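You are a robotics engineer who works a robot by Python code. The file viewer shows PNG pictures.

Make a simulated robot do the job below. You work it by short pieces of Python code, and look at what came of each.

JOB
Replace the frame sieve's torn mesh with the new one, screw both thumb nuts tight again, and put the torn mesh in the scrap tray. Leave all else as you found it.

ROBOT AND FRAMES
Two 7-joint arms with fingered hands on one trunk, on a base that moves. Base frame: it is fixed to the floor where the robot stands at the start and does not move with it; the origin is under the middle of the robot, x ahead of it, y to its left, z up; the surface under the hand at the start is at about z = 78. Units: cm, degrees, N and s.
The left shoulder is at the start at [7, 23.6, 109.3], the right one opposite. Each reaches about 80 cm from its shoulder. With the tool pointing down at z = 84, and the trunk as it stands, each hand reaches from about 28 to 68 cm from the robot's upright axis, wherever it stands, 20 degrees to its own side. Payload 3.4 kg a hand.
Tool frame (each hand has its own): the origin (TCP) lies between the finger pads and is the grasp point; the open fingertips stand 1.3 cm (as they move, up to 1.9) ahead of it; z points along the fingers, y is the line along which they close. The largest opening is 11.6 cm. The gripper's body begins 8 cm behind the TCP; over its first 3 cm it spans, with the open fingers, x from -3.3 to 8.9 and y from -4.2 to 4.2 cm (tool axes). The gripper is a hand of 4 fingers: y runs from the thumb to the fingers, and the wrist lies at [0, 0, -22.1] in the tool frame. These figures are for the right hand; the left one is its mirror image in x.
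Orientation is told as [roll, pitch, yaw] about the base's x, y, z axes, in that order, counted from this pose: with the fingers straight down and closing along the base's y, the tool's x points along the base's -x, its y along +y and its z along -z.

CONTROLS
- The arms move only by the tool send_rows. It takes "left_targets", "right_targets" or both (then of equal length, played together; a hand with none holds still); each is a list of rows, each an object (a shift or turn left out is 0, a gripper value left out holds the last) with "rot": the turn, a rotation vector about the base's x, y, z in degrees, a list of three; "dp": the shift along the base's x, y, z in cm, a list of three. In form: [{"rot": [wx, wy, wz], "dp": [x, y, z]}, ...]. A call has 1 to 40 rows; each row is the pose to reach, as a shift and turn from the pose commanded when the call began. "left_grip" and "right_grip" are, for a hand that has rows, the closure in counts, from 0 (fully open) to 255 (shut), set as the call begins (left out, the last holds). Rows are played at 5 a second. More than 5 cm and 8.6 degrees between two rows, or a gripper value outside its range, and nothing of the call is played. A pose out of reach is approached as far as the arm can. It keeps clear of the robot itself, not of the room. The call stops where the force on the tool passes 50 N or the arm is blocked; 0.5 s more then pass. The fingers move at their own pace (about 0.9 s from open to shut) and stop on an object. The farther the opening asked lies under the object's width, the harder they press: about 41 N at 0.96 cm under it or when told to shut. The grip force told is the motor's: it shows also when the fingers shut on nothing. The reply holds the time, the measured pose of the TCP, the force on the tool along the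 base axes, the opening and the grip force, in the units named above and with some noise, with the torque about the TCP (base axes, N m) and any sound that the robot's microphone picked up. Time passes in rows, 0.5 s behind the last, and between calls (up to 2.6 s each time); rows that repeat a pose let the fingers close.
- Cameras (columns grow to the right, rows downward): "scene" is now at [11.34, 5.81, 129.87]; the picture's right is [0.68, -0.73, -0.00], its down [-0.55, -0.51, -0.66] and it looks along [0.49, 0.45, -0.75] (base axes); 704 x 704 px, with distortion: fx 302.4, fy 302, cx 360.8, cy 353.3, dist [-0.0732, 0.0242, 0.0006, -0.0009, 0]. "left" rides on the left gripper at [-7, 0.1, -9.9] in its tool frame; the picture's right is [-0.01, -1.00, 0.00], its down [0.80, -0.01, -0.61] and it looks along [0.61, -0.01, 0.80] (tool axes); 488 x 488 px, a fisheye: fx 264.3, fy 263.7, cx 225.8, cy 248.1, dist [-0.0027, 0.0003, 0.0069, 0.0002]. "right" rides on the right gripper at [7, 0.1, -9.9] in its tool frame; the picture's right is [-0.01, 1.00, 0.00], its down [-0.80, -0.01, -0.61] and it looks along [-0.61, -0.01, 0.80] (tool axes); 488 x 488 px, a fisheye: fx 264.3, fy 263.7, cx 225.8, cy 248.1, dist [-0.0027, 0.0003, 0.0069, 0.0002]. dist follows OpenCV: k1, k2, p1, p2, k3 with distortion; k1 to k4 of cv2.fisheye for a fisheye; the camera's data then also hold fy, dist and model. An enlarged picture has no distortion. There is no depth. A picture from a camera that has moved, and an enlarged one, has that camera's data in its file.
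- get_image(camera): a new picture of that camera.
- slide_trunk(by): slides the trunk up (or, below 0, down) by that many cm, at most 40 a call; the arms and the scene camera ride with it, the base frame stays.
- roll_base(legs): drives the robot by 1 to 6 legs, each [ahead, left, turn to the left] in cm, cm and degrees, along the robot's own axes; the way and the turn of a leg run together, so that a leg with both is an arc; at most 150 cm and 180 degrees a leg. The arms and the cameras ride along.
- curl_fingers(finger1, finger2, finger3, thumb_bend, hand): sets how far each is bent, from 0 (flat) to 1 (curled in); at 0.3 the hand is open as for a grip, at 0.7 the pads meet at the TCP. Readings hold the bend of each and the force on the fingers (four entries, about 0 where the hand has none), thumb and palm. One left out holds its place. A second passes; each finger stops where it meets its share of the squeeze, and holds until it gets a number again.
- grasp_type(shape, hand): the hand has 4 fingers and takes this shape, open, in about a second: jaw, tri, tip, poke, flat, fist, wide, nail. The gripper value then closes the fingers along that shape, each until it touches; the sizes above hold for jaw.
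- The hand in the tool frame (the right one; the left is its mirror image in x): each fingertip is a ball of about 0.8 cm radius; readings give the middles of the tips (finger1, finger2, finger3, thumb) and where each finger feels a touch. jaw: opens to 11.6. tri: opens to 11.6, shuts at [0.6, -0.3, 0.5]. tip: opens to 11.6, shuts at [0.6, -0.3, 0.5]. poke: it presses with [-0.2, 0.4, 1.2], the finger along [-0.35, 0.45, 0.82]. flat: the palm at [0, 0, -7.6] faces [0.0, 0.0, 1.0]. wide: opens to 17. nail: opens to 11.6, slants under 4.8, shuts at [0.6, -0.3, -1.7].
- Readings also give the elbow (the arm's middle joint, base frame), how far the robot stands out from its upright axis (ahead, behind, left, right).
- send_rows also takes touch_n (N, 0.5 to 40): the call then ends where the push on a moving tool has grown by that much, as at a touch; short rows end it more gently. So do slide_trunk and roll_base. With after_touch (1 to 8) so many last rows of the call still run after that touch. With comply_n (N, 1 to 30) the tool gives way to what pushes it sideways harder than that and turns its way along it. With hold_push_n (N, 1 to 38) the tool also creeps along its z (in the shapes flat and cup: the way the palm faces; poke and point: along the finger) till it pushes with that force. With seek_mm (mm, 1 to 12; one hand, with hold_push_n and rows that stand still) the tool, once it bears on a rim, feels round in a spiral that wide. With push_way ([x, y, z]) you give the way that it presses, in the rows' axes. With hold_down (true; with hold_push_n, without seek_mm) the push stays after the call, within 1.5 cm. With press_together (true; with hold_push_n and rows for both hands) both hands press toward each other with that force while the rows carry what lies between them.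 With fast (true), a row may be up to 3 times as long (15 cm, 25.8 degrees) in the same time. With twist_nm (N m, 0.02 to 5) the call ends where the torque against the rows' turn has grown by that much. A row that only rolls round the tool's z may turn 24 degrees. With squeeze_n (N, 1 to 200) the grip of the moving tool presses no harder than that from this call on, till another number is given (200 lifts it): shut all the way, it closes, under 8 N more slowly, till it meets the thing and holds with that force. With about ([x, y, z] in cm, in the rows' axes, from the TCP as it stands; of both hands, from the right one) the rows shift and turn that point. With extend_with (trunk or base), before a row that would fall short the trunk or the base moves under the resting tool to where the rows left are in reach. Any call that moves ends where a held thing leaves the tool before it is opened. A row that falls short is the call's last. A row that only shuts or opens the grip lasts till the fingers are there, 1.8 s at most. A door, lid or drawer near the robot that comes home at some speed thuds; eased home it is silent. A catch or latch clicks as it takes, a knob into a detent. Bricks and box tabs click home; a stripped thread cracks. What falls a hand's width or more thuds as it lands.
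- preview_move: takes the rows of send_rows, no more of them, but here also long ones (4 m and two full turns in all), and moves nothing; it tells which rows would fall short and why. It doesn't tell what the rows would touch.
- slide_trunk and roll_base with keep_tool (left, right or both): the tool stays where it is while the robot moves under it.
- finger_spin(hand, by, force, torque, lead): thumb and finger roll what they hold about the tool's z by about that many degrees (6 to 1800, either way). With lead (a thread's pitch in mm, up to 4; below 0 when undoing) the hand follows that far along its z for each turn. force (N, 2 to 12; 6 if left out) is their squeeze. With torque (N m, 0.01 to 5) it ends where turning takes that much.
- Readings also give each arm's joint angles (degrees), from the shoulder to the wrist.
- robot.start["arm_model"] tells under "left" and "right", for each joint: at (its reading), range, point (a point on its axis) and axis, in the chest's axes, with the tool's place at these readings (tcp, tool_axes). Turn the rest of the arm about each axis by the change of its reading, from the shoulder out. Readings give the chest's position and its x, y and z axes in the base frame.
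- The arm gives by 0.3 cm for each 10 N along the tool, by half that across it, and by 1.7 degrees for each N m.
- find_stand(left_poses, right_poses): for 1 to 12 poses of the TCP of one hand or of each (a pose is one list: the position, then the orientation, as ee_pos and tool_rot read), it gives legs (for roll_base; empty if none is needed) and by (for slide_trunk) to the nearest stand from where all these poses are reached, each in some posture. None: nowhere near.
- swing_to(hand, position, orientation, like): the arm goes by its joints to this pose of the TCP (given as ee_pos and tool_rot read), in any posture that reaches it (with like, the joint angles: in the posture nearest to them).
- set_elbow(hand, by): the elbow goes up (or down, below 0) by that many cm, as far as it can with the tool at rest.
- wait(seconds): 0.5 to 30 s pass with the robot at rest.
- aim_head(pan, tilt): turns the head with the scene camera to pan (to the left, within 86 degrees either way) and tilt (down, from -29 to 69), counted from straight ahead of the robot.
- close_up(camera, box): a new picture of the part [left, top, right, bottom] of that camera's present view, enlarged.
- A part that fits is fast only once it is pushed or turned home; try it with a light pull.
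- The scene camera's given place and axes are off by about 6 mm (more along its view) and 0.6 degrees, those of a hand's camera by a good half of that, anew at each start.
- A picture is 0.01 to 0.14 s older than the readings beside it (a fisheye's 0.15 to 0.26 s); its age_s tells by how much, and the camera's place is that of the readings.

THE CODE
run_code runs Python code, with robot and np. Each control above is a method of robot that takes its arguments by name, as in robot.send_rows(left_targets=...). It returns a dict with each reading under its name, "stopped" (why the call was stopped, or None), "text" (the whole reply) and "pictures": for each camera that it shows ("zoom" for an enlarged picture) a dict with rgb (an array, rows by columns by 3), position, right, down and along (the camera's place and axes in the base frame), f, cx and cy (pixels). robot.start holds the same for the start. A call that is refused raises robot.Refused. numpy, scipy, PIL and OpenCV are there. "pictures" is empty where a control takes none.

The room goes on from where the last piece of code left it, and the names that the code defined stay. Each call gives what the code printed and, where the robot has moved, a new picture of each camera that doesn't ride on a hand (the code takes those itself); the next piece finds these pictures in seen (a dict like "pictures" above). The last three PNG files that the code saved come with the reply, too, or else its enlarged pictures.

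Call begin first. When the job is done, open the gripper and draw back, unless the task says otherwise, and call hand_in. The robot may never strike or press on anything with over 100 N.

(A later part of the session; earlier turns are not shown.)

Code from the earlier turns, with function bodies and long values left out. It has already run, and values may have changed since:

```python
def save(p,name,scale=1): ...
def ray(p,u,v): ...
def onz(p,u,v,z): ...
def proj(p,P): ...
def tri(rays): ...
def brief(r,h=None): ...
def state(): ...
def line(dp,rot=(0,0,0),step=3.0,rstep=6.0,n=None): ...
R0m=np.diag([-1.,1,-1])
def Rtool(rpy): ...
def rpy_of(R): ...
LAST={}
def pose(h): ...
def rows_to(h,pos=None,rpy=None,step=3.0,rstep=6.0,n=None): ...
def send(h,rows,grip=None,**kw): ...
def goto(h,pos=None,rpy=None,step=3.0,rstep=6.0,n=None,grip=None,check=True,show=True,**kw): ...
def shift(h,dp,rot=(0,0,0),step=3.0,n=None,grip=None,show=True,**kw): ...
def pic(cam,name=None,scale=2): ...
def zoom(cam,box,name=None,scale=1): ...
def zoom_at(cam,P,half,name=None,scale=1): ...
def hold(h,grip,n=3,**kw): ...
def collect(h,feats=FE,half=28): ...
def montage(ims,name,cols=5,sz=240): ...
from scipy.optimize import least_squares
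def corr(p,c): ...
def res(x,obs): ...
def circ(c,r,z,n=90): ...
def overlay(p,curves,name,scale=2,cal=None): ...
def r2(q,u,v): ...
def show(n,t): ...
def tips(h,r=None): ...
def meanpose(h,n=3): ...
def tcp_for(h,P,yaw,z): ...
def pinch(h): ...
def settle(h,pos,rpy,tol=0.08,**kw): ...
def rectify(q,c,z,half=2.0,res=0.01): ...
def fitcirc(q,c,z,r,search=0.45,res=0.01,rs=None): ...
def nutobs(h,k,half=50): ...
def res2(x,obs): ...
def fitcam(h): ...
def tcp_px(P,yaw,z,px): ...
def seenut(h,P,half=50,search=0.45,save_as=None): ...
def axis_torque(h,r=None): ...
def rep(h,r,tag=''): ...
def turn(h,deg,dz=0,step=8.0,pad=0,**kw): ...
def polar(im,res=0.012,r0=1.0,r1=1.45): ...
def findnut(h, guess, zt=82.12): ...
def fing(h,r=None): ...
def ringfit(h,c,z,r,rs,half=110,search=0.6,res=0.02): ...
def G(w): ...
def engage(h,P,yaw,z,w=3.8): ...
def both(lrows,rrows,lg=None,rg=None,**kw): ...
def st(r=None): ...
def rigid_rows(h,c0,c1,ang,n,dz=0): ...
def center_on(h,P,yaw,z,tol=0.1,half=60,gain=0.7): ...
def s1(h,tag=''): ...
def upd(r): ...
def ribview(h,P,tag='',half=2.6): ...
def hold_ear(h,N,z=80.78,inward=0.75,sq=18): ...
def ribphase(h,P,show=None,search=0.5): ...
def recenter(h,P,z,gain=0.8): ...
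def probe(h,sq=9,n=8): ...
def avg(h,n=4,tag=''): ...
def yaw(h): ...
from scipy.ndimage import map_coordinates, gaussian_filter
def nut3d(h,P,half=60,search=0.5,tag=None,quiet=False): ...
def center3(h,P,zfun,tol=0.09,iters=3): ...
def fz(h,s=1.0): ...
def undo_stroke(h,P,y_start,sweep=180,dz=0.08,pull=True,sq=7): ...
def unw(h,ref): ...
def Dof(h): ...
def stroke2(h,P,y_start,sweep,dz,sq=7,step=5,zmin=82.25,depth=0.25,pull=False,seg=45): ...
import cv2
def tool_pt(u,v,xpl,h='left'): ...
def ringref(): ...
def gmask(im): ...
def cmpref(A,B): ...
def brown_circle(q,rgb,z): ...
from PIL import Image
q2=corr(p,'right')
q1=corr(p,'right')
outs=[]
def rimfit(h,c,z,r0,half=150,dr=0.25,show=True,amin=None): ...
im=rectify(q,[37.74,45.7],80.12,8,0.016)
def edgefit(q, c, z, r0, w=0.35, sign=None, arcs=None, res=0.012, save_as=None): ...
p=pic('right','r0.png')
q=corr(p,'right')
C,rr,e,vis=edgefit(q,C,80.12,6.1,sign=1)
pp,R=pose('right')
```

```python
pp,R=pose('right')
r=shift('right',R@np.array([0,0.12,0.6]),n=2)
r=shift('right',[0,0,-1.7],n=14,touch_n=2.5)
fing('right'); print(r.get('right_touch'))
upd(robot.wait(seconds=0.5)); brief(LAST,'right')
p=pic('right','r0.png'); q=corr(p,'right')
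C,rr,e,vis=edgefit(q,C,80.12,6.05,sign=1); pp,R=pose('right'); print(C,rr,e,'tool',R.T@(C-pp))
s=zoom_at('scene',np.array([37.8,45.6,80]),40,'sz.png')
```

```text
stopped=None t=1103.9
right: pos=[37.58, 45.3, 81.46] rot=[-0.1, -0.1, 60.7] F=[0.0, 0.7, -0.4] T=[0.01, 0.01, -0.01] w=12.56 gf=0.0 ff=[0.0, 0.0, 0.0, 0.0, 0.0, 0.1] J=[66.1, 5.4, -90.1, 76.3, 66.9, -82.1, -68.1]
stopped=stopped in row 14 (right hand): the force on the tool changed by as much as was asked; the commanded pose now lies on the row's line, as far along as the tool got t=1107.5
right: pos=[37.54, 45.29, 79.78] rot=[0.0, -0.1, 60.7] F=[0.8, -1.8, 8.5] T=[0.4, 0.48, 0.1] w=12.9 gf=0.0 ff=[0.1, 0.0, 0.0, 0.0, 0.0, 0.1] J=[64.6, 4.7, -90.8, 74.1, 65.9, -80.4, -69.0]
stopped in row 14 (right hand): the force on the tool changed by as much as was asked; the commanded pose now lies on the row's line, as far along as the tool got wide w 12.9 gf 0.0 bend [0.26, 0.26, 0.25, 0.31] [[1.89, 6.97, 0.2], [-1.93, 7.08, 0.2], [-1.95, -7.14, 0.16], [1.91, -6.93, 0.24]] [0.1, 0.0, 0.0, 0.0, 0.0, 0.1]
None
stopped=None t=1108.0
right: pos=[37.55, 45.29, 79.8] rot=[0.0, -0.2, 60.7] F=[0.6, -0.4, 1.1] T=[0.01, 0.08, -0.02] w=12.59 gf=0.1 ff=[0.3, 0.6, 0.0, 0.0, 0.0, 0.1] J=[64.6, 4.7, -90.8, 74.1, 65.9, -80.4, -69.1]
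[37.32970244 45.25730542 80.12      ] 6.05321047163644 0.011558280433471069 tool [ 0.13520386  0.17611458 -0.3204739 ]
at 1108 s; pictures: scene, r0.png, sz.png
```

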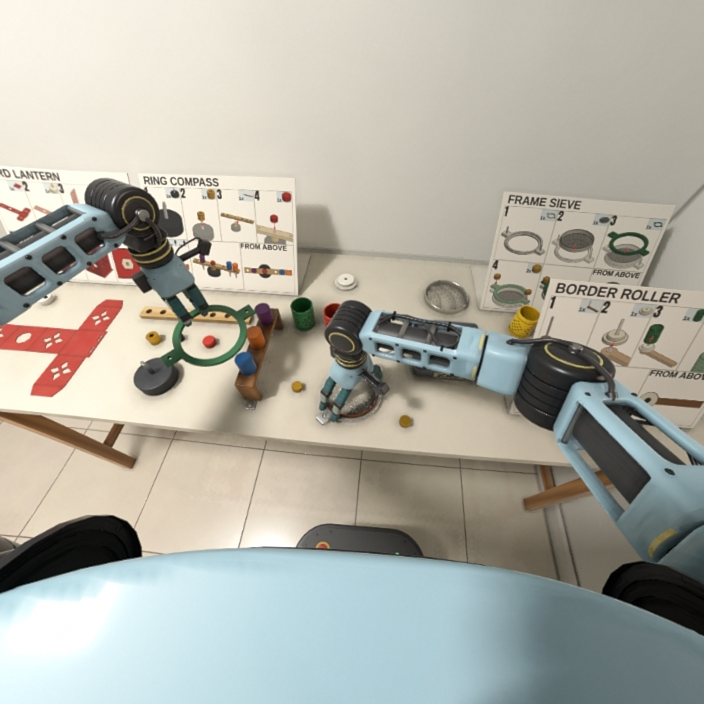

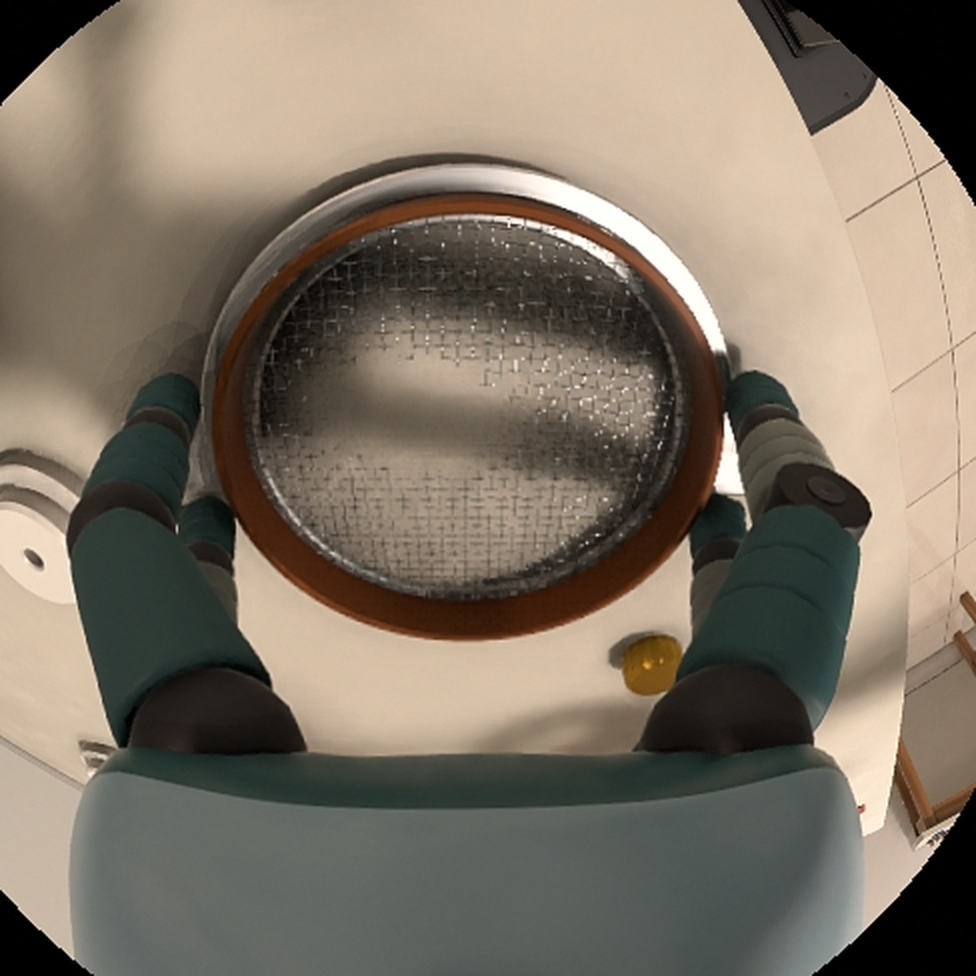

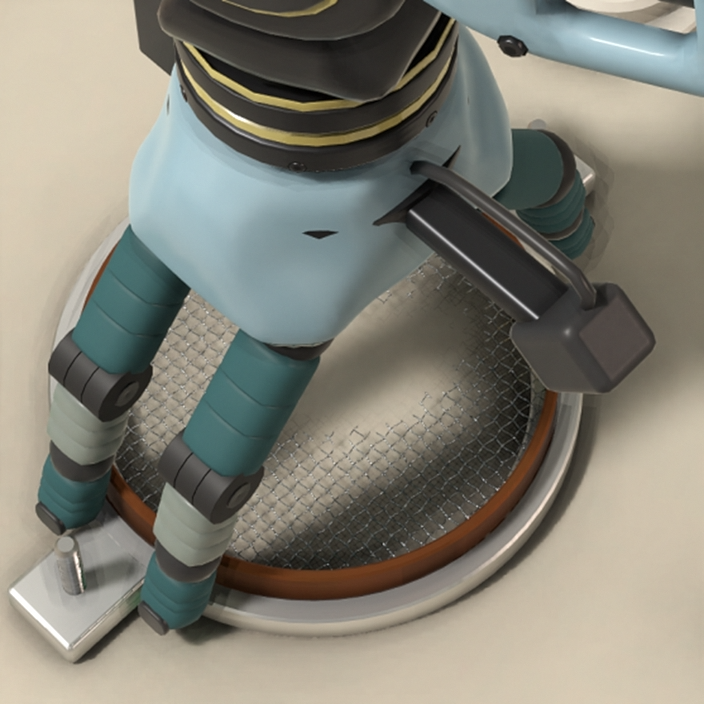

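```python
pp,R=pose('right')
r=shift('right',R@np.array([0.08,0.12,-0.45]),n=2)
r=hold('right',255,n=9,squeeze_n=4); fing('right'); print(r.get('right_touch')); brief(r,'right')
print('f0',fz('right',1.0))
p=pic('right'); C,rr,e,vis=edgefit(corr(p,'right'),C,80.12,6.05,sign=1); pp,R=pose('right'); print(C,rr,e,'tool',R.T@(C-pp))
r=shift('right',[0,0,0.5],n=5,touch_n=3); fing('right'); print(r.get('right_touch'))
print('f1',fz('right',1.0))
p=pic('right','r0.png'); C,rr,e,vis=edgefit(corr(p,'right'),C,80.62,6.05,sign=1); pp,R=pose('right'); print(C,rr,e,'tool',R.T@(C-pp))
s=zoom_at('scene',np.array([37.8,45.6,80]),40,'sz.png')
```

```text
stopped=None t=1108.9
right: pos=[37.43, 45.41, 80.19] rot=[-0.1, -0.1, 60.7] F=[0.4, -0.3, 0.6] T=[-0.03, 0.02, 0.01] w=12.71 gf=0.0 ff=[0.1, 0.0, 0.0, 0.1, 0.0, 0.0] J=[64.9, 4.9, -90.6, 75.2, 66.0, -81.0, -68.4]
None wide w 11.01 gf 3.4 bend [0.33, 0.31, 0.31, 0.33] [[1.9, 6.28, 0.34], [-1.94, 6.5, 0.43], [-1.96, -6.39, 0.42], [1.85, -6.32, 0.48]] [4.5, 3.2, 4.3, 0.0, 3.7, 0.0]
[[1.69, 5.76, 0.22], [-1.79, 6.04, 0.32], [-1.74, -6.0, 0.32], [1.7, -5.83, 0.25]]
stopped=None t=1111.3
right: pos=[37.44, 45.38, 80.19] rot=[0.0, -0.2, 60.7] F=[0.4, -0.1, 1.5] T=[0.08, 0.01, -0.01] w=11.01 gf=3.4 ff=[4.5, 3.2, 4.3, 0.0, 3.7, 0.0] J=[64.9, 5.0, -90.6, 75.1, 66.0, -80.9, -68.5]
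f0 1.45
[37.50553463 45.39738618 80.12      ] 6.1271822352586405 0.01627280047036539 tool [-0.03823327 -0.05353607  0.08013395]
stopped=None t=1113.7
right: pos=[37.42, 45.23, 80.73] rot=[-0.1, -0.2, 60.7] F=[0.1, -1.3, -0.3] T=[-0.01, 0.01, 0.04] w=10.99 gf=3.6 ff=[4.7, 3.3, 4.2, 0.1, 3.4, 0.0] J=[65.3, 5.3, -90.3, 75.9, 66.2, -81.6, -68.3]
None wide w 10.99 gf 3.6 bend [0.33, 0.31, 0.32, 0.33] [[1.9, 6.28, 0.34], [-1.94, 6.5, 0.43], [-1.97, -6.42, 0.44], [1.85, -6.32, 0.48]] [4.7, 3.3, 4.2, 0.1, 3.4, 0.0]
[[1.73, 5.86, 0.32], [-1.82, 5.97, 0.31], [-1.81, -5.97, 0.28], [1.77, -5.77, 0.33]]
f1 -0.3
[37.47821871 45.26564824 80.62      ] 6.031275288963287 0.014373727508201206 tool [-0.06426324 -0.04183612  0.12018554]
at 1115 s; pictures: scene, r0.png, sz.png
```

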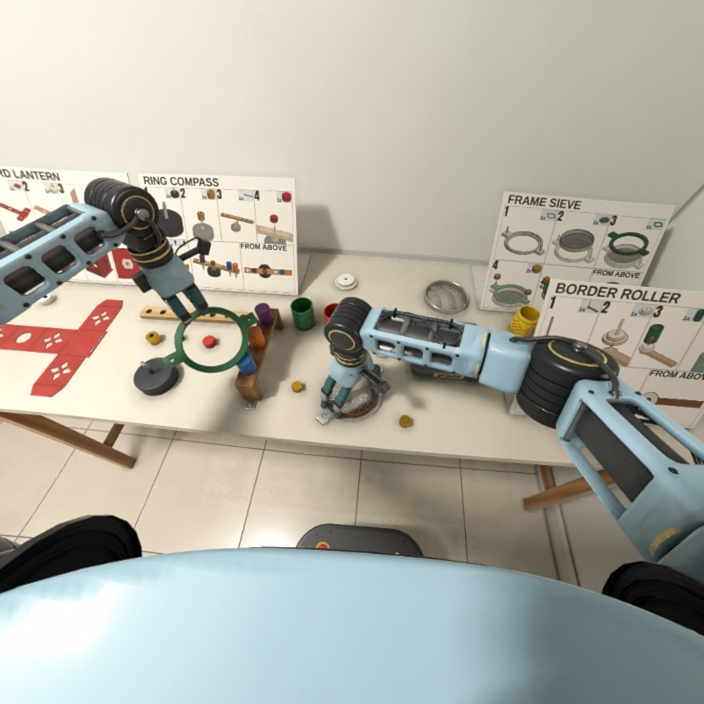

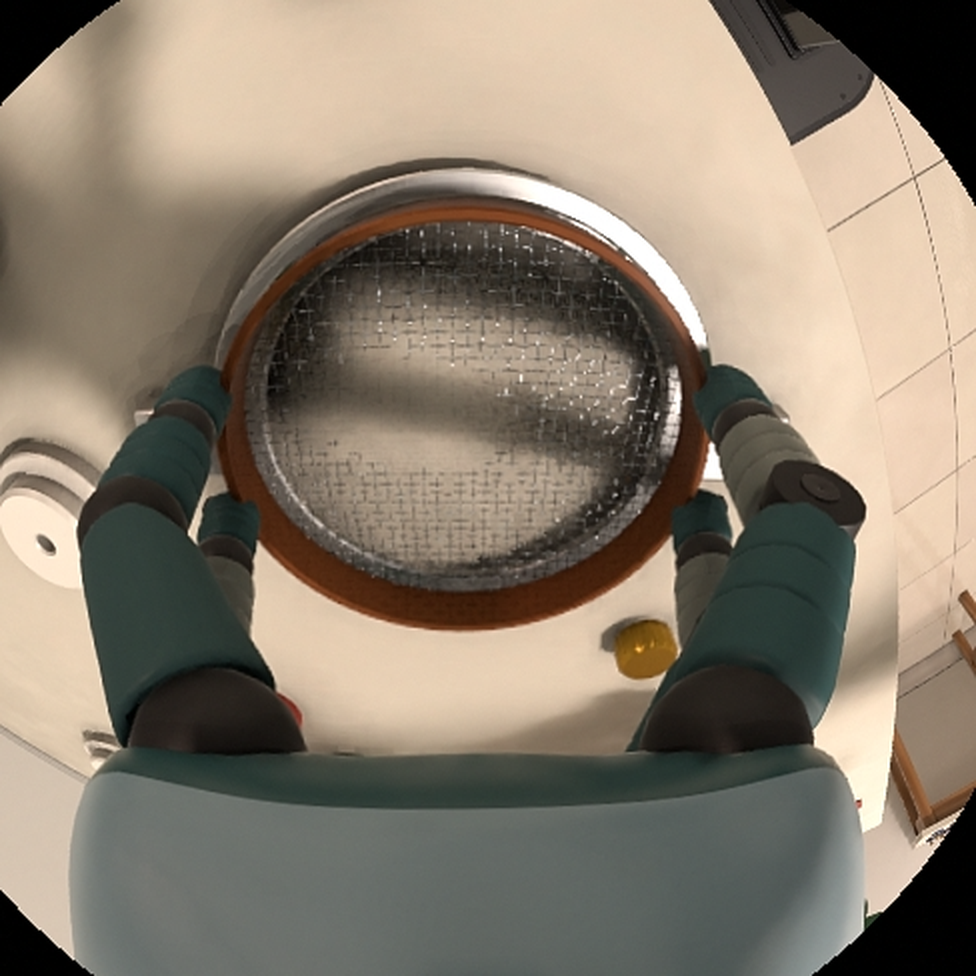

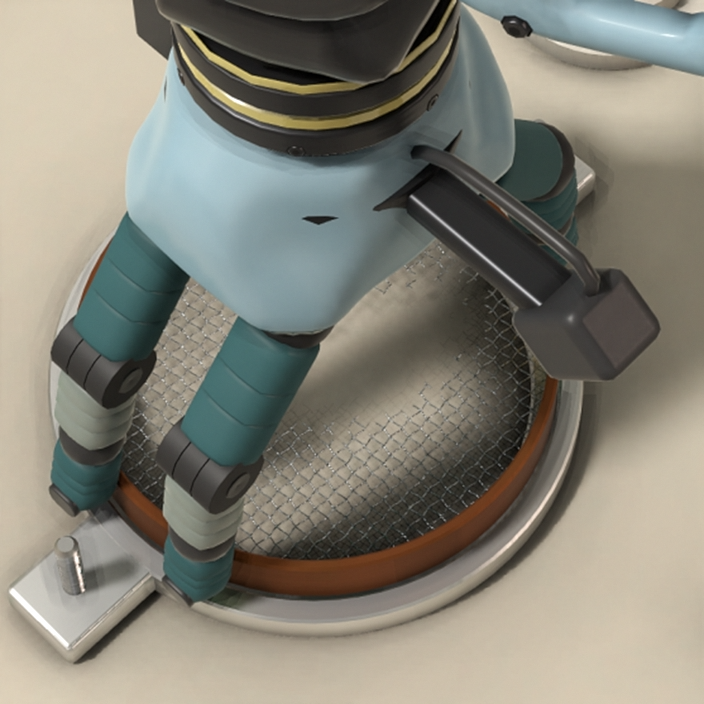

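```python
p=pic('left','l0.png')
s=zoom('scene',[140,270,290,420],'sz.png')
fing('left'); print(LAST.get('left_touch'), LAST['left_ft_force'], LAST['left_wrist_torque'])
```

```text
None jaw w 0.78 gf 11.5 bend [0.72, 0.72, 0.71, 0.68] [[-1.94, 0.33, 0.21], [1.91, 0.48, 0.16], [1.92, -0.82, 0.3], [-1.8, -0.91, 0.37]] [8.8, 9.5, 8.2, 0.1, 8.0, 0.0]
[[-1.6, 0.31, 0.56], [1.7, 0.34, 0.58], [2.2, -0.81, 1.08], [-2.15, -0.94, 1.13]] [0.2, 0.2, 1.0] [-0.08, 0.01, 0.02]
at 1115 s; pictures: l0.png, sz.png
```

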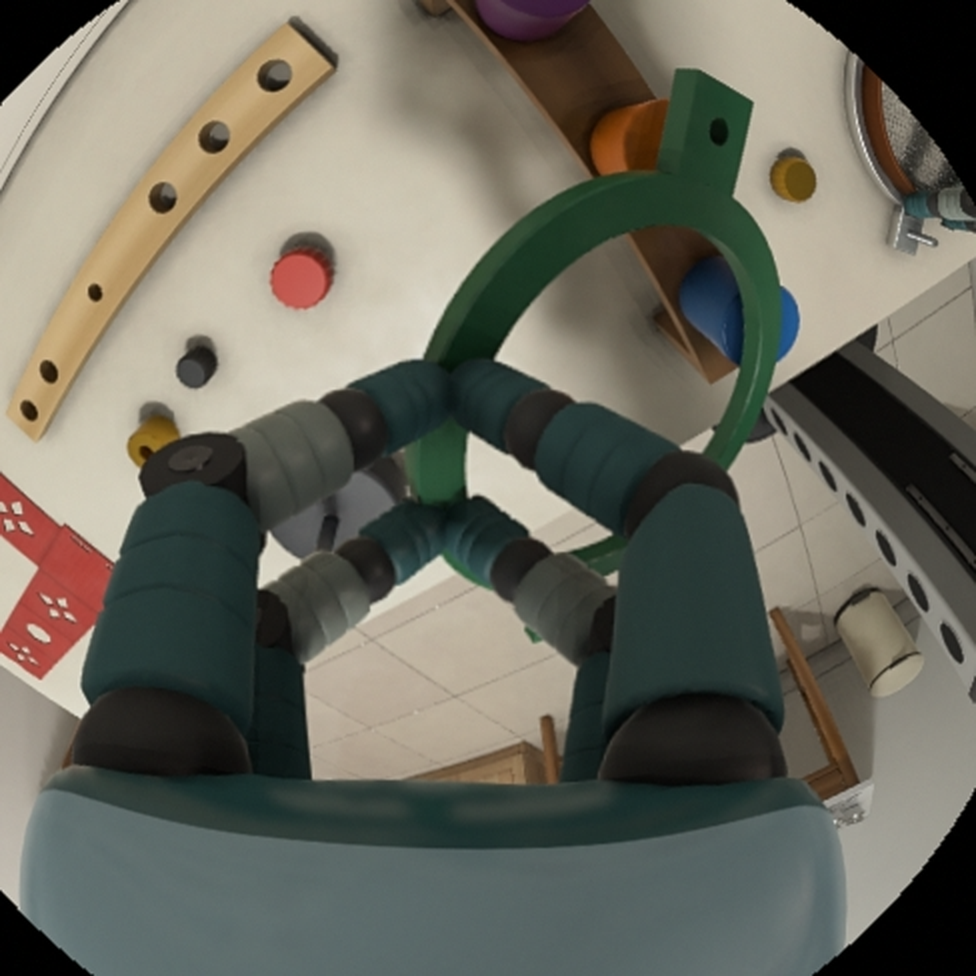

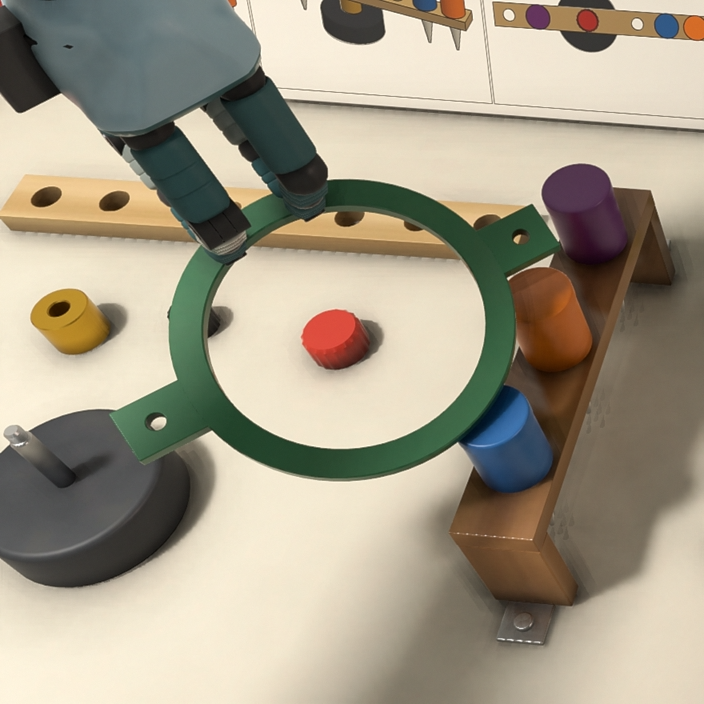

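```python
pL=p; qL=corr(pL,'left')
im=rectify(qL,[36,78],78.0,20,0.04)
for k in range(-20,21,4):
    x=int(500+k/0.04); cv2.line(im,(x,0),(x,999),(255,0,0),1); cv2.putText(im,str(78-k),(x+2,14),0,0.5,(255,0,0),1); cv2.line(im,(0,x),(999,x),(255,0,0),1); cv2.putText(im,str(36-k),(4,x-3),0,0.5,(255,0,0),1)
Image.fromarray(im).save('map.png')
# ring pose from picked points (2x picture px)
outer=[(440,322),(470,272),(520,220),(580,183),(745,203),(770,250),(780,310),(774,370),(750,435)]
from scipy.spatial.transform import Rotation as Rot
def ringpts(x,r,a,dz=0):
    R=Rot.from_rotvec(x[3:]).as_matrix(); return x[:3]+ (R@np.stack([r*np.cos(a),r*np.sin(a),np.full(len(a),dz)])).T
gm=gmask(cv2.resize(pL['rgb'],None,fx=2,fy=2,interpolation=cv2.INTER_CUBIC))
# corners of the right ear's top face, hole, and the left ear's corner
R0=Rot.from_rotvec(np.radians(25)*np.array([np.cos(np.radians(-29)),np.sin(np.radians(-29)),0]))*Rot.from_euler('z',-29,degrees=True)
x0=np.r_[35.4,73.4,92.3,R0.as_rotvec()]
mod=np.array([[9.7,1.2,0],[9.7,-1.2,0],[8.27,0,0],[6.71,-1.2,0],[9.7,1.2,-0.6]]); obs=np.array([[697,69],[753,102],[719,131],[733,195],[676,69]])/2
def res(x):
    R=Rot.from_rotvec(x[3:]).as_matrix()
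    e=list((proj(qL,x[:3]+mod@R.T)-obs+0.25).ravel())
    a=np.radians(np.arange(-140,0,0.5)); uv=proj(qL,ringpts(x,6.82,a))
    for o in outer[4:]: e.append(np.min(np.linalg.norm(uv-np.array(o)/2+0.25,axis=1)))
    a=np.radians(np.arange(0,100,0.5)); uv=proj(qL,ringpts(x,5.5,a))
    for o in [(500,345),(520,305),(560,262),(600,238),(650,226)]: e.append(np.min(np.linalg.norm(uv-np.array(o)/2+0.25,axis=1)))
    return np.array(e)
s=least_squares(res,x0); XR=s.x; RR=Rot.from_rotvec(XR[3:]).as_matrix()
print(XR[:3].round(2),'ear axis',RR[:,0].round(2),'normal',RR[:,2].round(2),'tilt',np.degrees(np.arccos(RR[2,2])).round(1),np.abs(s.fun).mean())
v=cv2.resize(pL['rgb'],None,fx=2,fy=2,interpolation=cv2.INTER_CUBIC); a=np.radians(np.arange(0,360,4))
for rr,dz,col in [(6.82,0,(255,0,0)),(5.5,0,(255,255,0)),(6.82,-0.6,(0,0,255))]:
    for u in proj(qL,ringpts(XR,rr,a,dz)): cv2.circle(v,(int(u[0]*2+.5),int(u[1]*2+.5)),2,col,-1)
Image.fromarray(v).save('fit.png')
print('far bottom',ringpts(XR,6.2,np.radians([-110,-90,-70]),-0.6).round(2),'near',ringpts(XR,6.2,np.radians([90]),-0.3).round(2), pose('left')[0])
print([ (j['range']) for j in robot.start['arm_model']['right']['joints']] if 'joints' in robot.start['arm_model']['right'] else robot.start['arm_model']['right'])
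```

```text
[35.13 73.01 91.89] ear axis [ 0.8  -0.6  -0.04] normal [-0.19 -0.31  0.93] tilt 21.4 0.8587557747746809
far bottom [[30.2  70.2  89.31]
 [31.67 68.65 89.09]
 [33.58 67.65 89.13]] near [[38.74 77.66 93.85]] [37.94 78.16 95.92]
{'at': [85.82, 9.03, -64.31, 105.2, 92.52, -115.21, 5.8], 'range': [[-66.0, 170.0], [-23.0, 147.0], [-147.0, 147.0], [2.0, 144.0], [-164.0, 164.0], [-115.0, 115.0], [-172.0, 172.0]], 'point': [[6.76, -17.09, 0.0], [6.76, -23.78, -0.01], [14.84, -25.06, -0.59], [34.2, -25.52, -0.71], [36.15, -16.55, 3.56], [34.24, 2.01, 12.38], [34.26, 2.02, 6.88]], 'axis': [[0.0, -1.0, -0.0015], [-0.0707, 0.0015, -0.9975], [0.9851, -0.1568, -0.0701], [-0.0041, -0.4296, 0.903], [-0.0927, 0.8993, 0.4274], [0.9949, 0.1007, 0.0037], [0.0036, 0.002, -1.0]], 'slides': [False, False, False, False, False, False, False], 'tcp': [34.32, 2.06, -9.76], 'tool_axes': [[-1.0, 0.0003, -0.0036], [0.0002, 1.0, 0.002], [0.0036, 0.002, -1.0]]}
at 1115 s; pictures: map.png, fit.png
```

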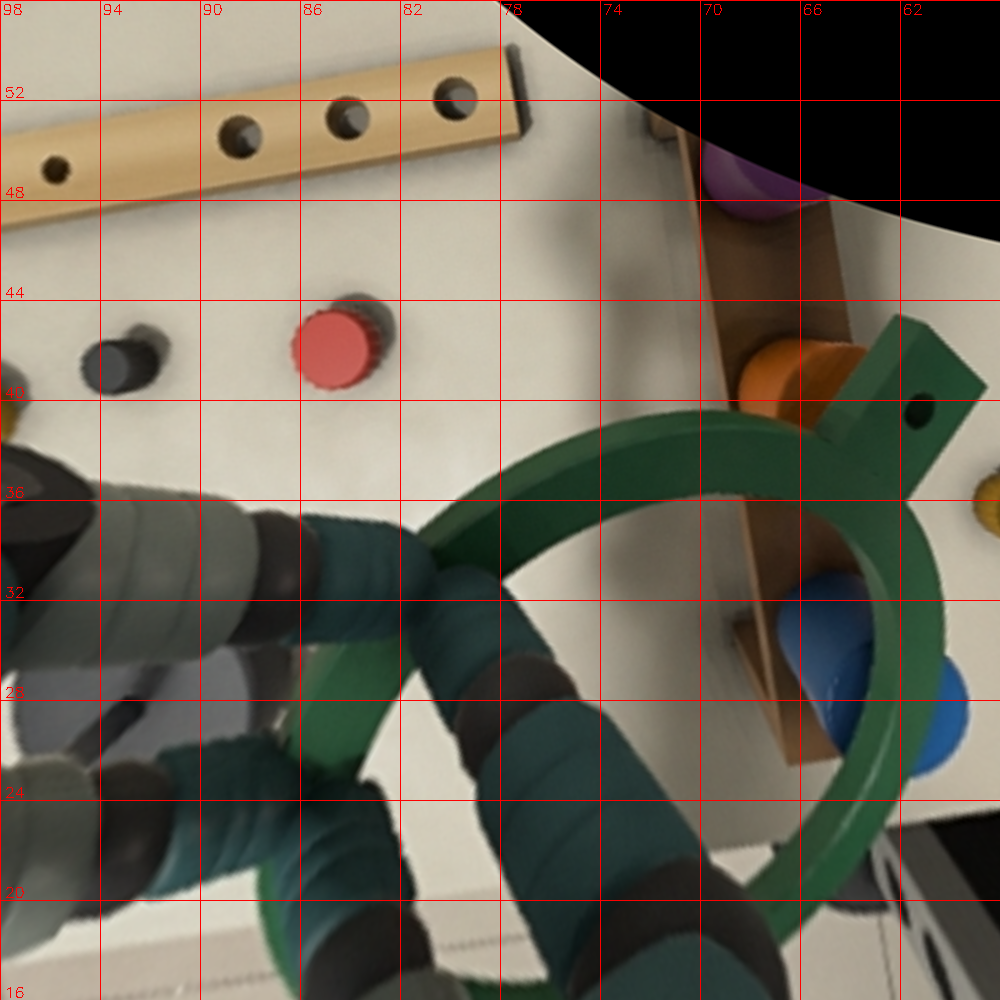

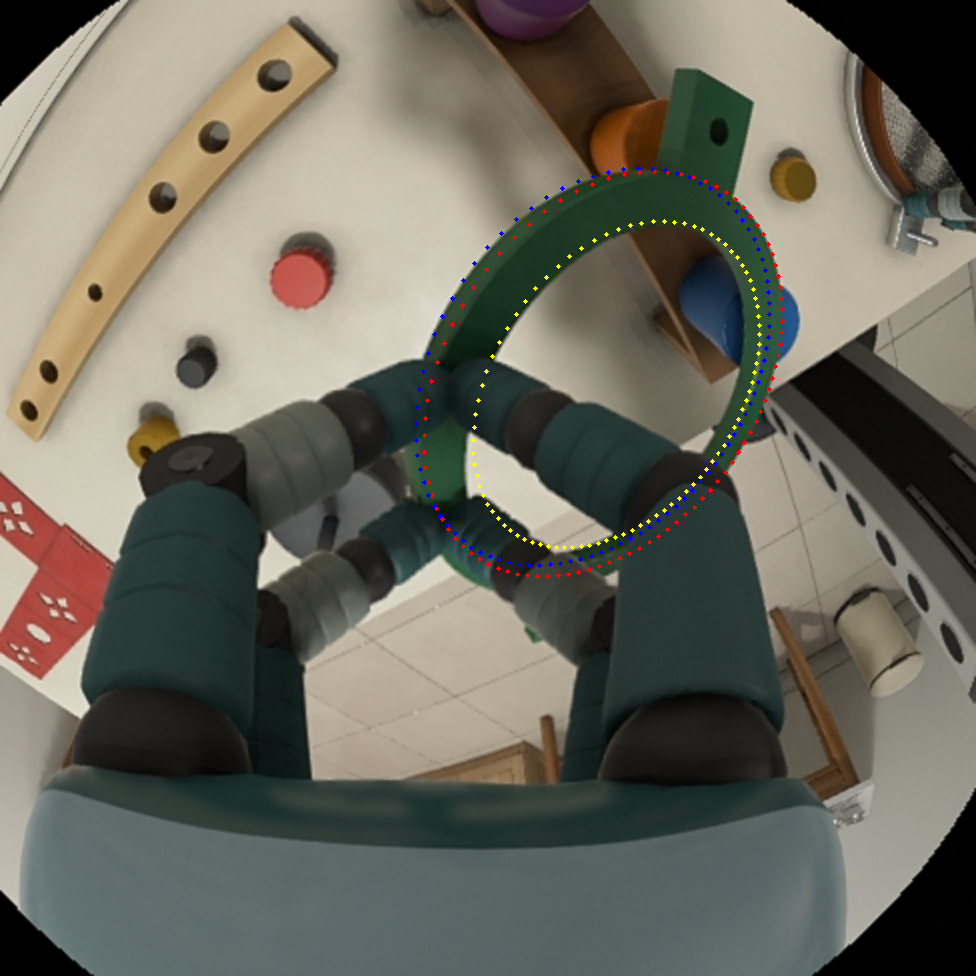

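```python
z1=zoom('left',[180,160,270,250]); z2=zoom('left',[180,220,270,310]); z3=zoom('scene',[170,295,220,345])
montage([z1['rgb'],z2['rgb'],z3['rgb']],'m.png',3,600)
def res(x):
    R=Rot.from_rotvec(x[3:]).as_matrix()
    e=list((proj(qL,x[:3]+mod@R.T)-obs+0.25).ravel())
    def d(r,dz,a0,a1,pts):
        uv=proj(qL,ringpts(x,r,np.radians(np.arange(a0,a1,0.25)),dz))
        for o in pts: e.append(np.min(np.linalg.norm(uv-np.array(o)/2+0.25,axis=1)))
    d(6.82,0,-140,0,outer[4:]); d(5.5,0,0,130,[(500,345),(520,305),(560,262),(600,238),(650,226),(466,440),(466,490)])
    d(6.82,-0.6,0,130,outer[:4]+[(405,470)]); d(6.82,0,100,170,[(455,572),(480,586)]); d(5.5,-0.6,-200,-100,[(570,553),(600,544),(715,440),(742,360)])
    return np.array(e)
s=least_squares(res,XR,loss='soft_l1'); XR=s.x; RR=Rot.from_rotvec(XR[3:]).as_matrix()
print(XR[:3].round(2),'ear axis',RR[:,0].round(2),'normal',RR[:,2].round(2),'tilt',np.degrees(np.arccos(RR[2,2])).round(1),np.abs(s.fun).mean())
pp,R=pose('left')
for r_,dz in [(6.82,0),(6.82,-0.6),(5.5,0),(5.5,-0.6)]:
    T=(ringpts(XR,r_,np.radians(np.arange(40,140,0.2)),dz)-pp)@R
    print(r_,dz,T[np.abs(T[:,0]+1.9).argmin()].round(2),T[np.abs(T[:,0]-1.9).argmin()].round(2))
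print('far bottom',ringpts(XR,6.2,np.radians([-110,-90,-70]),-0.6).round(2))
EAR=XR[:3]+RR@np.array([8.6,0,-0.3]); print('ear',EAR.round(2))
```

```text
[35.23 73.29 92.61] ear axis [ 0.8  -0.6  -0.06] normal [-0.2  -0.35  0.92] tilt 23.4 2.1335968238519025
6.82 0 [-1.9   0.44  0.7 ] [1.91 0.46 0.7 ]
6.82 -0.6 [-1.9   0.69  1.25] [1.9  0.7  1.25]
5.5 0 [-1.89 -0.83  1.26] [ 1.91 -0.81  1.26]
5.5 -0.6 [-1.89 -0.58  1.81] [ 1.91 -0.57  1.81]
far bottom [[30.32 70.6  89.9 ]
 [31.79 69.05 89.62]
 [33.69 68.04 89.65]]
ear [42.13 68.21 91.83]
at 1115 s; pictures: m.png
```

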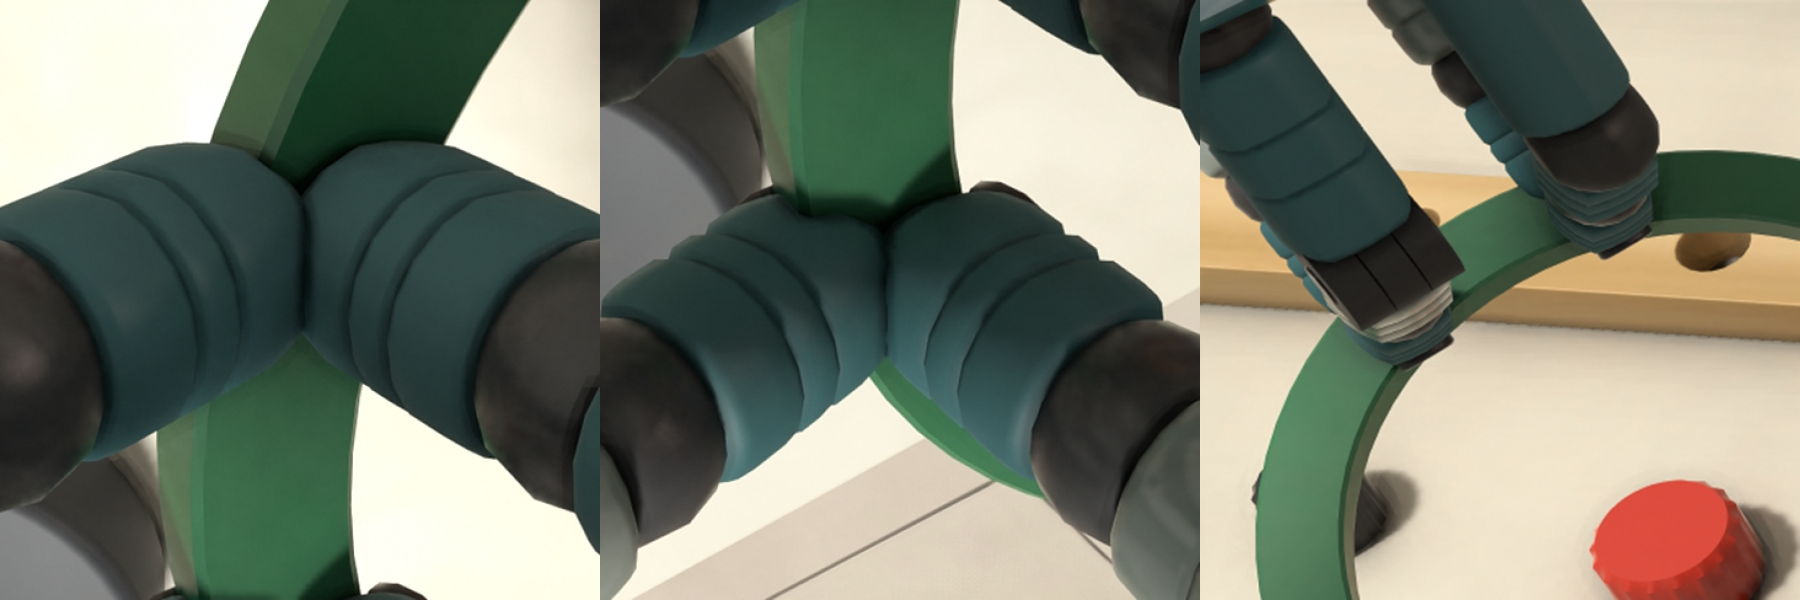

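```python
def rowsR(h,p0,R0_,p1,R1,n,pbase=None,Rbase=None):
    # rows from pose (p0,R0_) to (p1,R1), told from the base pose
    pbase=p0 if pbase is None else pbase; Rbase=R0_ if Rbase is None else Rbase
    rv=Rot.from_matrix(R1@R0_.T).as_rotvec(); out=[]
    for i in range(1,n+1):
        f=i/n; Ri=Rot.from_rotvec(rv*f).as_matrix()@R0_
        out.append(dict(dp=(p0+(p1-p0)*f-pbase).tolist(),rot=Rot.from_matrix(Ri@Rbase.T).as_rotvec(degrees=True).tolist()))
    return out
def rpyof(R): return Rot.from_matrix(R@R0m.T).as_euler('xyz',degrees=True)
e_,w_,n_=RR[:,0],RR[:,1],RR[:,2]
p0,Rr=pose('right'); pu=p0+[0,0,14]
for nm,xt,px in [('cam inward',-e_,1.9),('cam outward',e_,-1.9)]:
    Rt=np.stack([xt,np.cross(-n_,xt),-n_],1); Pt=EAR-Rt@np.array([px,0,0.45])
    rows=rowsR('right',p0,Rr,pu,Rr,3)+rowsR('right',pu,Rr,Pt+3.5*n_,Rt,12,p0,Rr)+rowsR('right',Pt+3.5*n_,Rt,Pt,Rt,2,p0,Rr)
    print(nm,Pt.round(1),rpyof(Rt).round(1)); print(robot.preview_move(right_targets=rows)['text']); print()
print(LAST['clock'])
```

```text
cam inward [43.6 66.9 92.1] [ 23.2   3.4 -37.2]
right hand would fall short: row 15, 16, 17 (row 15: joint 2 at its end (1 is at the shoulder); short by 1.6 cm and 7.0 degrees; no clear posture reaches the last pose from here; it does with the base 10.0 cm ahead and 0.0 to the left; it does with the tool turned by [24.0, -18.0, -2.0] degrees about the base axes; with extend_with the robot looks for a place from which the rows are in reach)
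right fingertips at the last pose, as now bent (base frame): [[45.7, 72.6, 94.3], [48.9, 70.6, 94.1], [41.5, 61.3, 89.1], [38.6, 63.6, 89.3]]

cam outward [43.6 66.9 92.1] [-23.2  -3.4 142.8]
right hand would fall short: row 15, 16, 17 (row 15: joint 2 at its end (1 is at the shoulder); short by 1.7 cm and 7.0 degrees; no clear posture reaches the last pose from here; it does with the base 10.0 cm ahead and 0.0 to the left; it does with the tool turned by [24.0, -18.0, -2.0] degrees about the base axes; with extend_with the robot looks for a place from which the rows are in reach)
right fingertips at the last pose, as now bent (base frame): [[41.6, 61.4, 89.2], [38.5, 63.5, 89.2], [45.8, 72.8, 94.3], [48.8, 70.5, 94.1]]

1114.7
at 1115 s; pictures: scene
```

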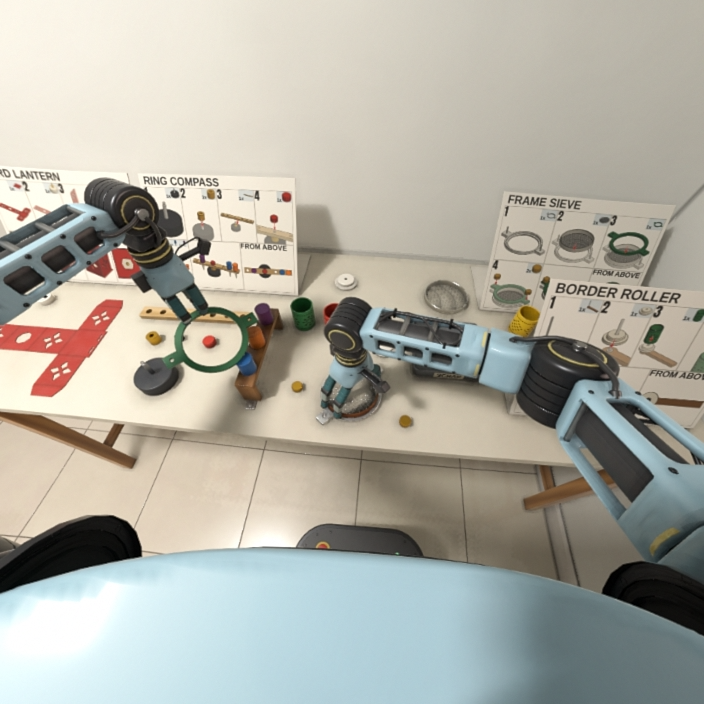

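```python
def earpose(EAR,RR,lean,roll=0,inward=True,dz=0.45):
    e_,w_,n_=RR[:,0],RR[:,1],RR[:,2]
    xt,px=(-e_,1.9) if inward else (e_,-1.9)
    Rt=np.stack([xt,np.cross(-n_,xt),-n_],1)
    Rt=Rot.from_rotvec(np.radians(roll)*e_).as_matrix()@Rot.from_rotvec(np.radians(lean)*w_).as_matrix()@Rt
    return EAR-Rt@np.array([px,0,dz]),Rt
for lean,roll in [(10,0),(20,0),(30,0),(10,8),(20,8)]:
    Pt,Rt=earpose(EAR,RR,lean,roll); up=-Rt[:,2]
    rows=rowsR('right',p0,Rr,pu,Rr,3)+rowsR('right',pu,Rr,Pt+3.5*up,Rt,12,p0,Rr)+rowsR('right',Pt+3.5*up,Rt,Pt,Rt,2,p0,Rr)
    print(lean,roll,Pt.round(1),rpyof(Rt).round(1),'wrist',(Pt+22.1*up).round(1)); print(robot.preview_move(right_targets=rows)['text'].split('\n')[0][:330]); print()
```

```text
10 0 [43.7 67.  91.8] [ 23.8  12.5 -33.2] wrist [ 42.5  57.1 111.6]
right hand would fall short: row 15, 16, 17 (row 15: joint 2 at its end (1 is at the shoulder); short by 0.9 cm and 4.0 degrees; no clear posture reaches the last pose from here; it does with the base 10.0 cm ahead and 0.0 to the left; it does with the tool turned by [25.0, -16.0, -6.0] degrees about the base axes; with extend_w

20 0 [43.7 67.1 91.5] [ 25.   21.7 -28.9] wrist [ 45.7  55.4 110.1]
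right hand would fall short: row 14, 15, 16, 17 (row 14: joint 2 at its end (1 is at the shoulder); short by 0.7 cm and 3.0 degrees; no clear posture reaches the last pose from here; it does with the base 10.0 cm ahead and 0.0 to the left; it does with the tool turned by [25.0, -13.0, -11.0] degrees about the base axes; with ext

30 0 [43.7 67.3 91.2] [ 27.2  30.6 -24. ] wrist [ 48.8  54.  108.1]
right hand would fall short: row 12, 13, 14, 15, 16, 17 (row 12: joint 2 at its end (1 is at the shoulder); short by 1.3 cm and 5.0 degrees; no clear posture reaches the last pose from here; it does with the base 10.0 cm ahead and 0.0 to the left; it does with the tool turned by [5.0, -23.0, -19.0] degrees about the base axes; w

10 8 [43.6 67.  91.8] [ 31.9  11.9 -31.9] wrist [ 40.8  55.  110.2]
every row is in reach

20 8 [43.7 67.1 91.5] [ 33.5  20.3 -26.3] wrist [ 44.1  53.4 108.8]
right hand would fall short: row 17 (row 17: the arm would meet the robot's body; short by 1.2 cm and 0.0 degrees; the last pose is in reach with the trunk moved by -5.0 cm; with extend_with the robot looks for a place from which the rows are in reach)
at 1115 s; pictures: scene
```

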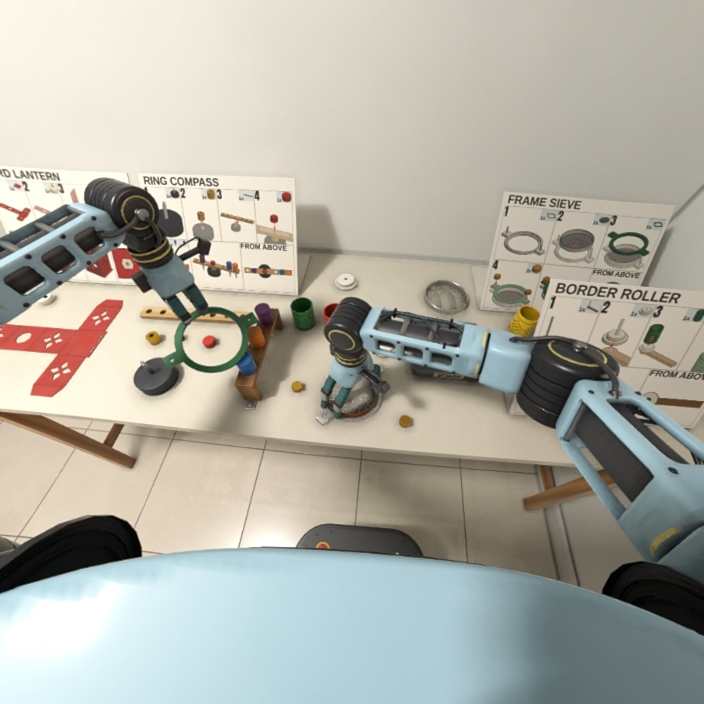

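```python
zs=zoom('scene',[220,295,300,385],'sz.png')
print({k:np.round(zs[k],3).tolist() for k in ['position','along','f','cx','cy']}, zs['rgb'].shape)
zl=zoom('left',[300,100,420,220],'lz.png'); zl=corr(zl,'left')
sp=pic('scene')
for nm,uv in [('board br',(297,294)),('board bl',(153,286))]: print(nm,onz(sp,*uv,78).round(1))
```

```text
{'position': [7.59, 36.14, 139.6], 'along': [0.551, 0.149, -0.821], 'f': 2323.6, 'cx': 1135.9, 'cy': 456.5} (704, 704, 3)
board br [64.3 70.6 78. ]
board bl [ 56.4 115.   78. ]
at 1115 s; pictures: sz.png, lz.png
```

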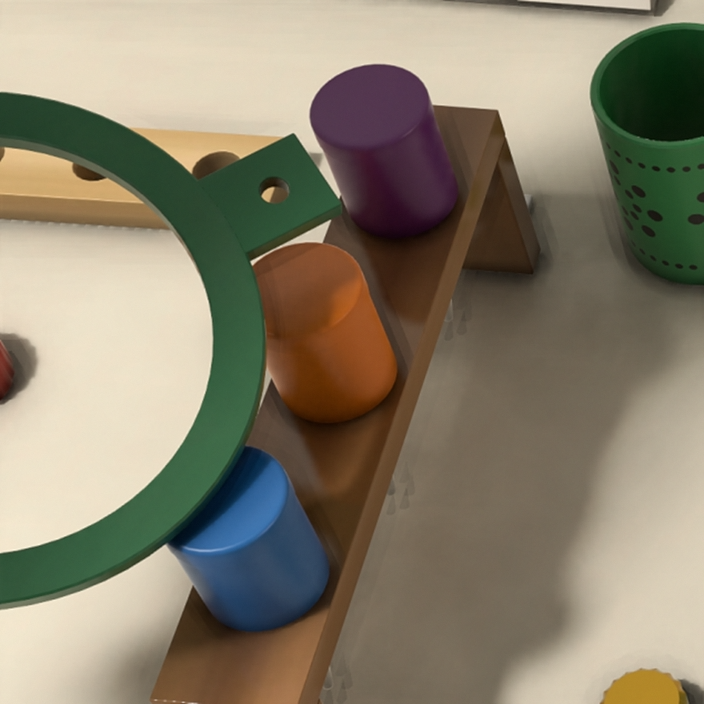

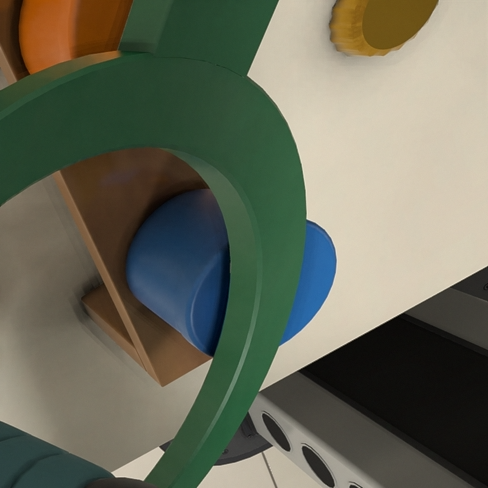

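```python
for nm,uv in [('purple',(371,108)),('orange',(305,289)),('blue',(230,501))]: print(nm,onz(zs,*uv,89.1).round(2))
print('purple dia',np.linalg.norm(onz(zs,311,112,89.1)-onz(zs,431,104,89.1)))
zs2=zoom('scene',[140,270,290,420])
# picked points
S_ear=[((9.7,1.2,0),(293,134)),((9.7,-1.2,0),(340,203)),((8.27,0,0),(275,190)),((6.71,1.2,0),(199,179)),((6.71,-1.2,0),(246,253))]
S2_ear=[((-9.7,1.2,0),(110,414)),((-9.7,-1.2,0),(139,458)),((-8.27,0,0),(156,421)),((9.7,1.2,0),(533,205)),((9.7,-1.2,0),(559,242)),((8.27,0,0),(521,236))]
blueL=[(305,221),(325,231),(336,258),(328,298),(305,330),(285,344),(193,335),(200,300),(214,272),(228,253),(203,352)]
blueS=[(247,448),(272,457),(287,478),(283,512),(258,540),(215,553),(182,549)]
def res2(x):
    R=Rot.from_rotvec(x[3:6]).as_matrix(); off=x[6:9]; B=x[9:12]; rb=x[12]
    e=list(res(x[:6])*0.6)
    for q,L,w in [(zs,S_ear,0.4),(zs2,S2_ear,0.6)]:
        M=np.array([m for m,_ in L]); O=np.array([o for _,o in L]); e+=list(w*(proj(q,x[:3]+M@R.T+off)-O).ravel())
    a=np.radians(np.arange(0,360,0.5)); cir=B+rb*np.stack([np.cos(a),np.sin(a),0*a],1)
    uv=proj(zl,cir); e+=[0.3*np.min(np.linalg.norm(uv-np.array(o),axis=1)) for o in blueL]
    uv=proj(zs,cir+off); e+=[0.3*np.min(np.linalg.norm(uv-np.array(o),axis=1)) for o in blueS]
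    e+=list(off/0.8)
    return np.array(e)
sol=least_squares(res2,np.r_[XR,0,0,0,34.3,67.2,89.1,1.45],loss='soft_l1'); X=sol.x
XR=X[:6]; RR=Rot.from_rotvec(XR[3:]).as_matrix(); OFFS=X[6:9]; B=X[9:12]
print('ring',XR[:3].round(2),RR[:,0].round(3),RR[:,2].round(3),'tilt',np.degrees(np.arccos(RR[2,2])).round(1),'off',OFFS.round(2),'blue',B.round(2),X[12].round(2),np.abs(sol.fun).mean().round(2))
HP={nm:onz(zs,*uv,B[2]+OFFS[2])-OFFS for nm,uv in [('purple',(371,108)),('orange',(305,289)),('blue',(230,501))]}; print({k:v.round(2).tolist() for k,v in HP.items()})
A_=np.radians(np.arange(-180,0,1.)); 
for r_ in [6.82,6.4,5.5]:
    P=ringpts(XR,r_,A_,-0.6); m=np.hypot(*(P[:,:2]-B[:2]).T)<X[12]; 
    if m.any(): i=np.where(m)[0][P[m,2].argmin()]; print(r_,'lowest over blue',P[i].round(2),np.degrees(A_[i]))
pp,R=pose('left')
for r_,dz in [(6.82,0),(6.82,-0.6),(5.5,0),(5.5,-0.6)]:
    T=(ringpts(XR,r_,np.radians(np.arange(40,140,0.2)),dz)-pp)@R
    print(r_,dz,T[np.abs(T[:,0]+1.9).argmin()].round(2),T[np.abs(T[:,0]-1.9).argmin()].round(2))
```

```text
purple [47.63 70.41 89.1 ]
orange [40.87 69.13 89.1 ]
blue [33.89 67.76 89.1 ]
purple dia 3.49732302448183
ring [35.18 73.35 92.61] [ 0.81  -0.586 -0.019] [-0.214 -0.325  0.921] tilt 22.9 off [-0.11  1.05 -0.33] blue [34.13 67.16 89.1 ] 1.68 1.08
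{'purple': [48.01, 69.59, 89.1], 'orange': [41.2, 68.31, 89.1], 'blue': [34.18, 66.92, 89.1]}
6.82 lowest over blue [32.6  67.87 89.42] -80.0
6.4 lowest over blue [32.87 68.17 89.59] -79.0
5.5 lowest over blue [33.65 68.73 89.97] -74.0
6.82 0 [-1.91  0.45  0.72] [1.9  0.55 0.8 ]
6.82 -0.6 [-1.9   0.7   1.27] [1.9  0.78 1.35]
5.5 0 [-1.9  -0.83  1.28] [ 1.9  -0.72  1.35]
5.5 -0.6 [-1.9  -0.58  1.83] [ 1.9  -0.49  1.9 ]
at 1115 s; pictures: 1886_zoom.png
```

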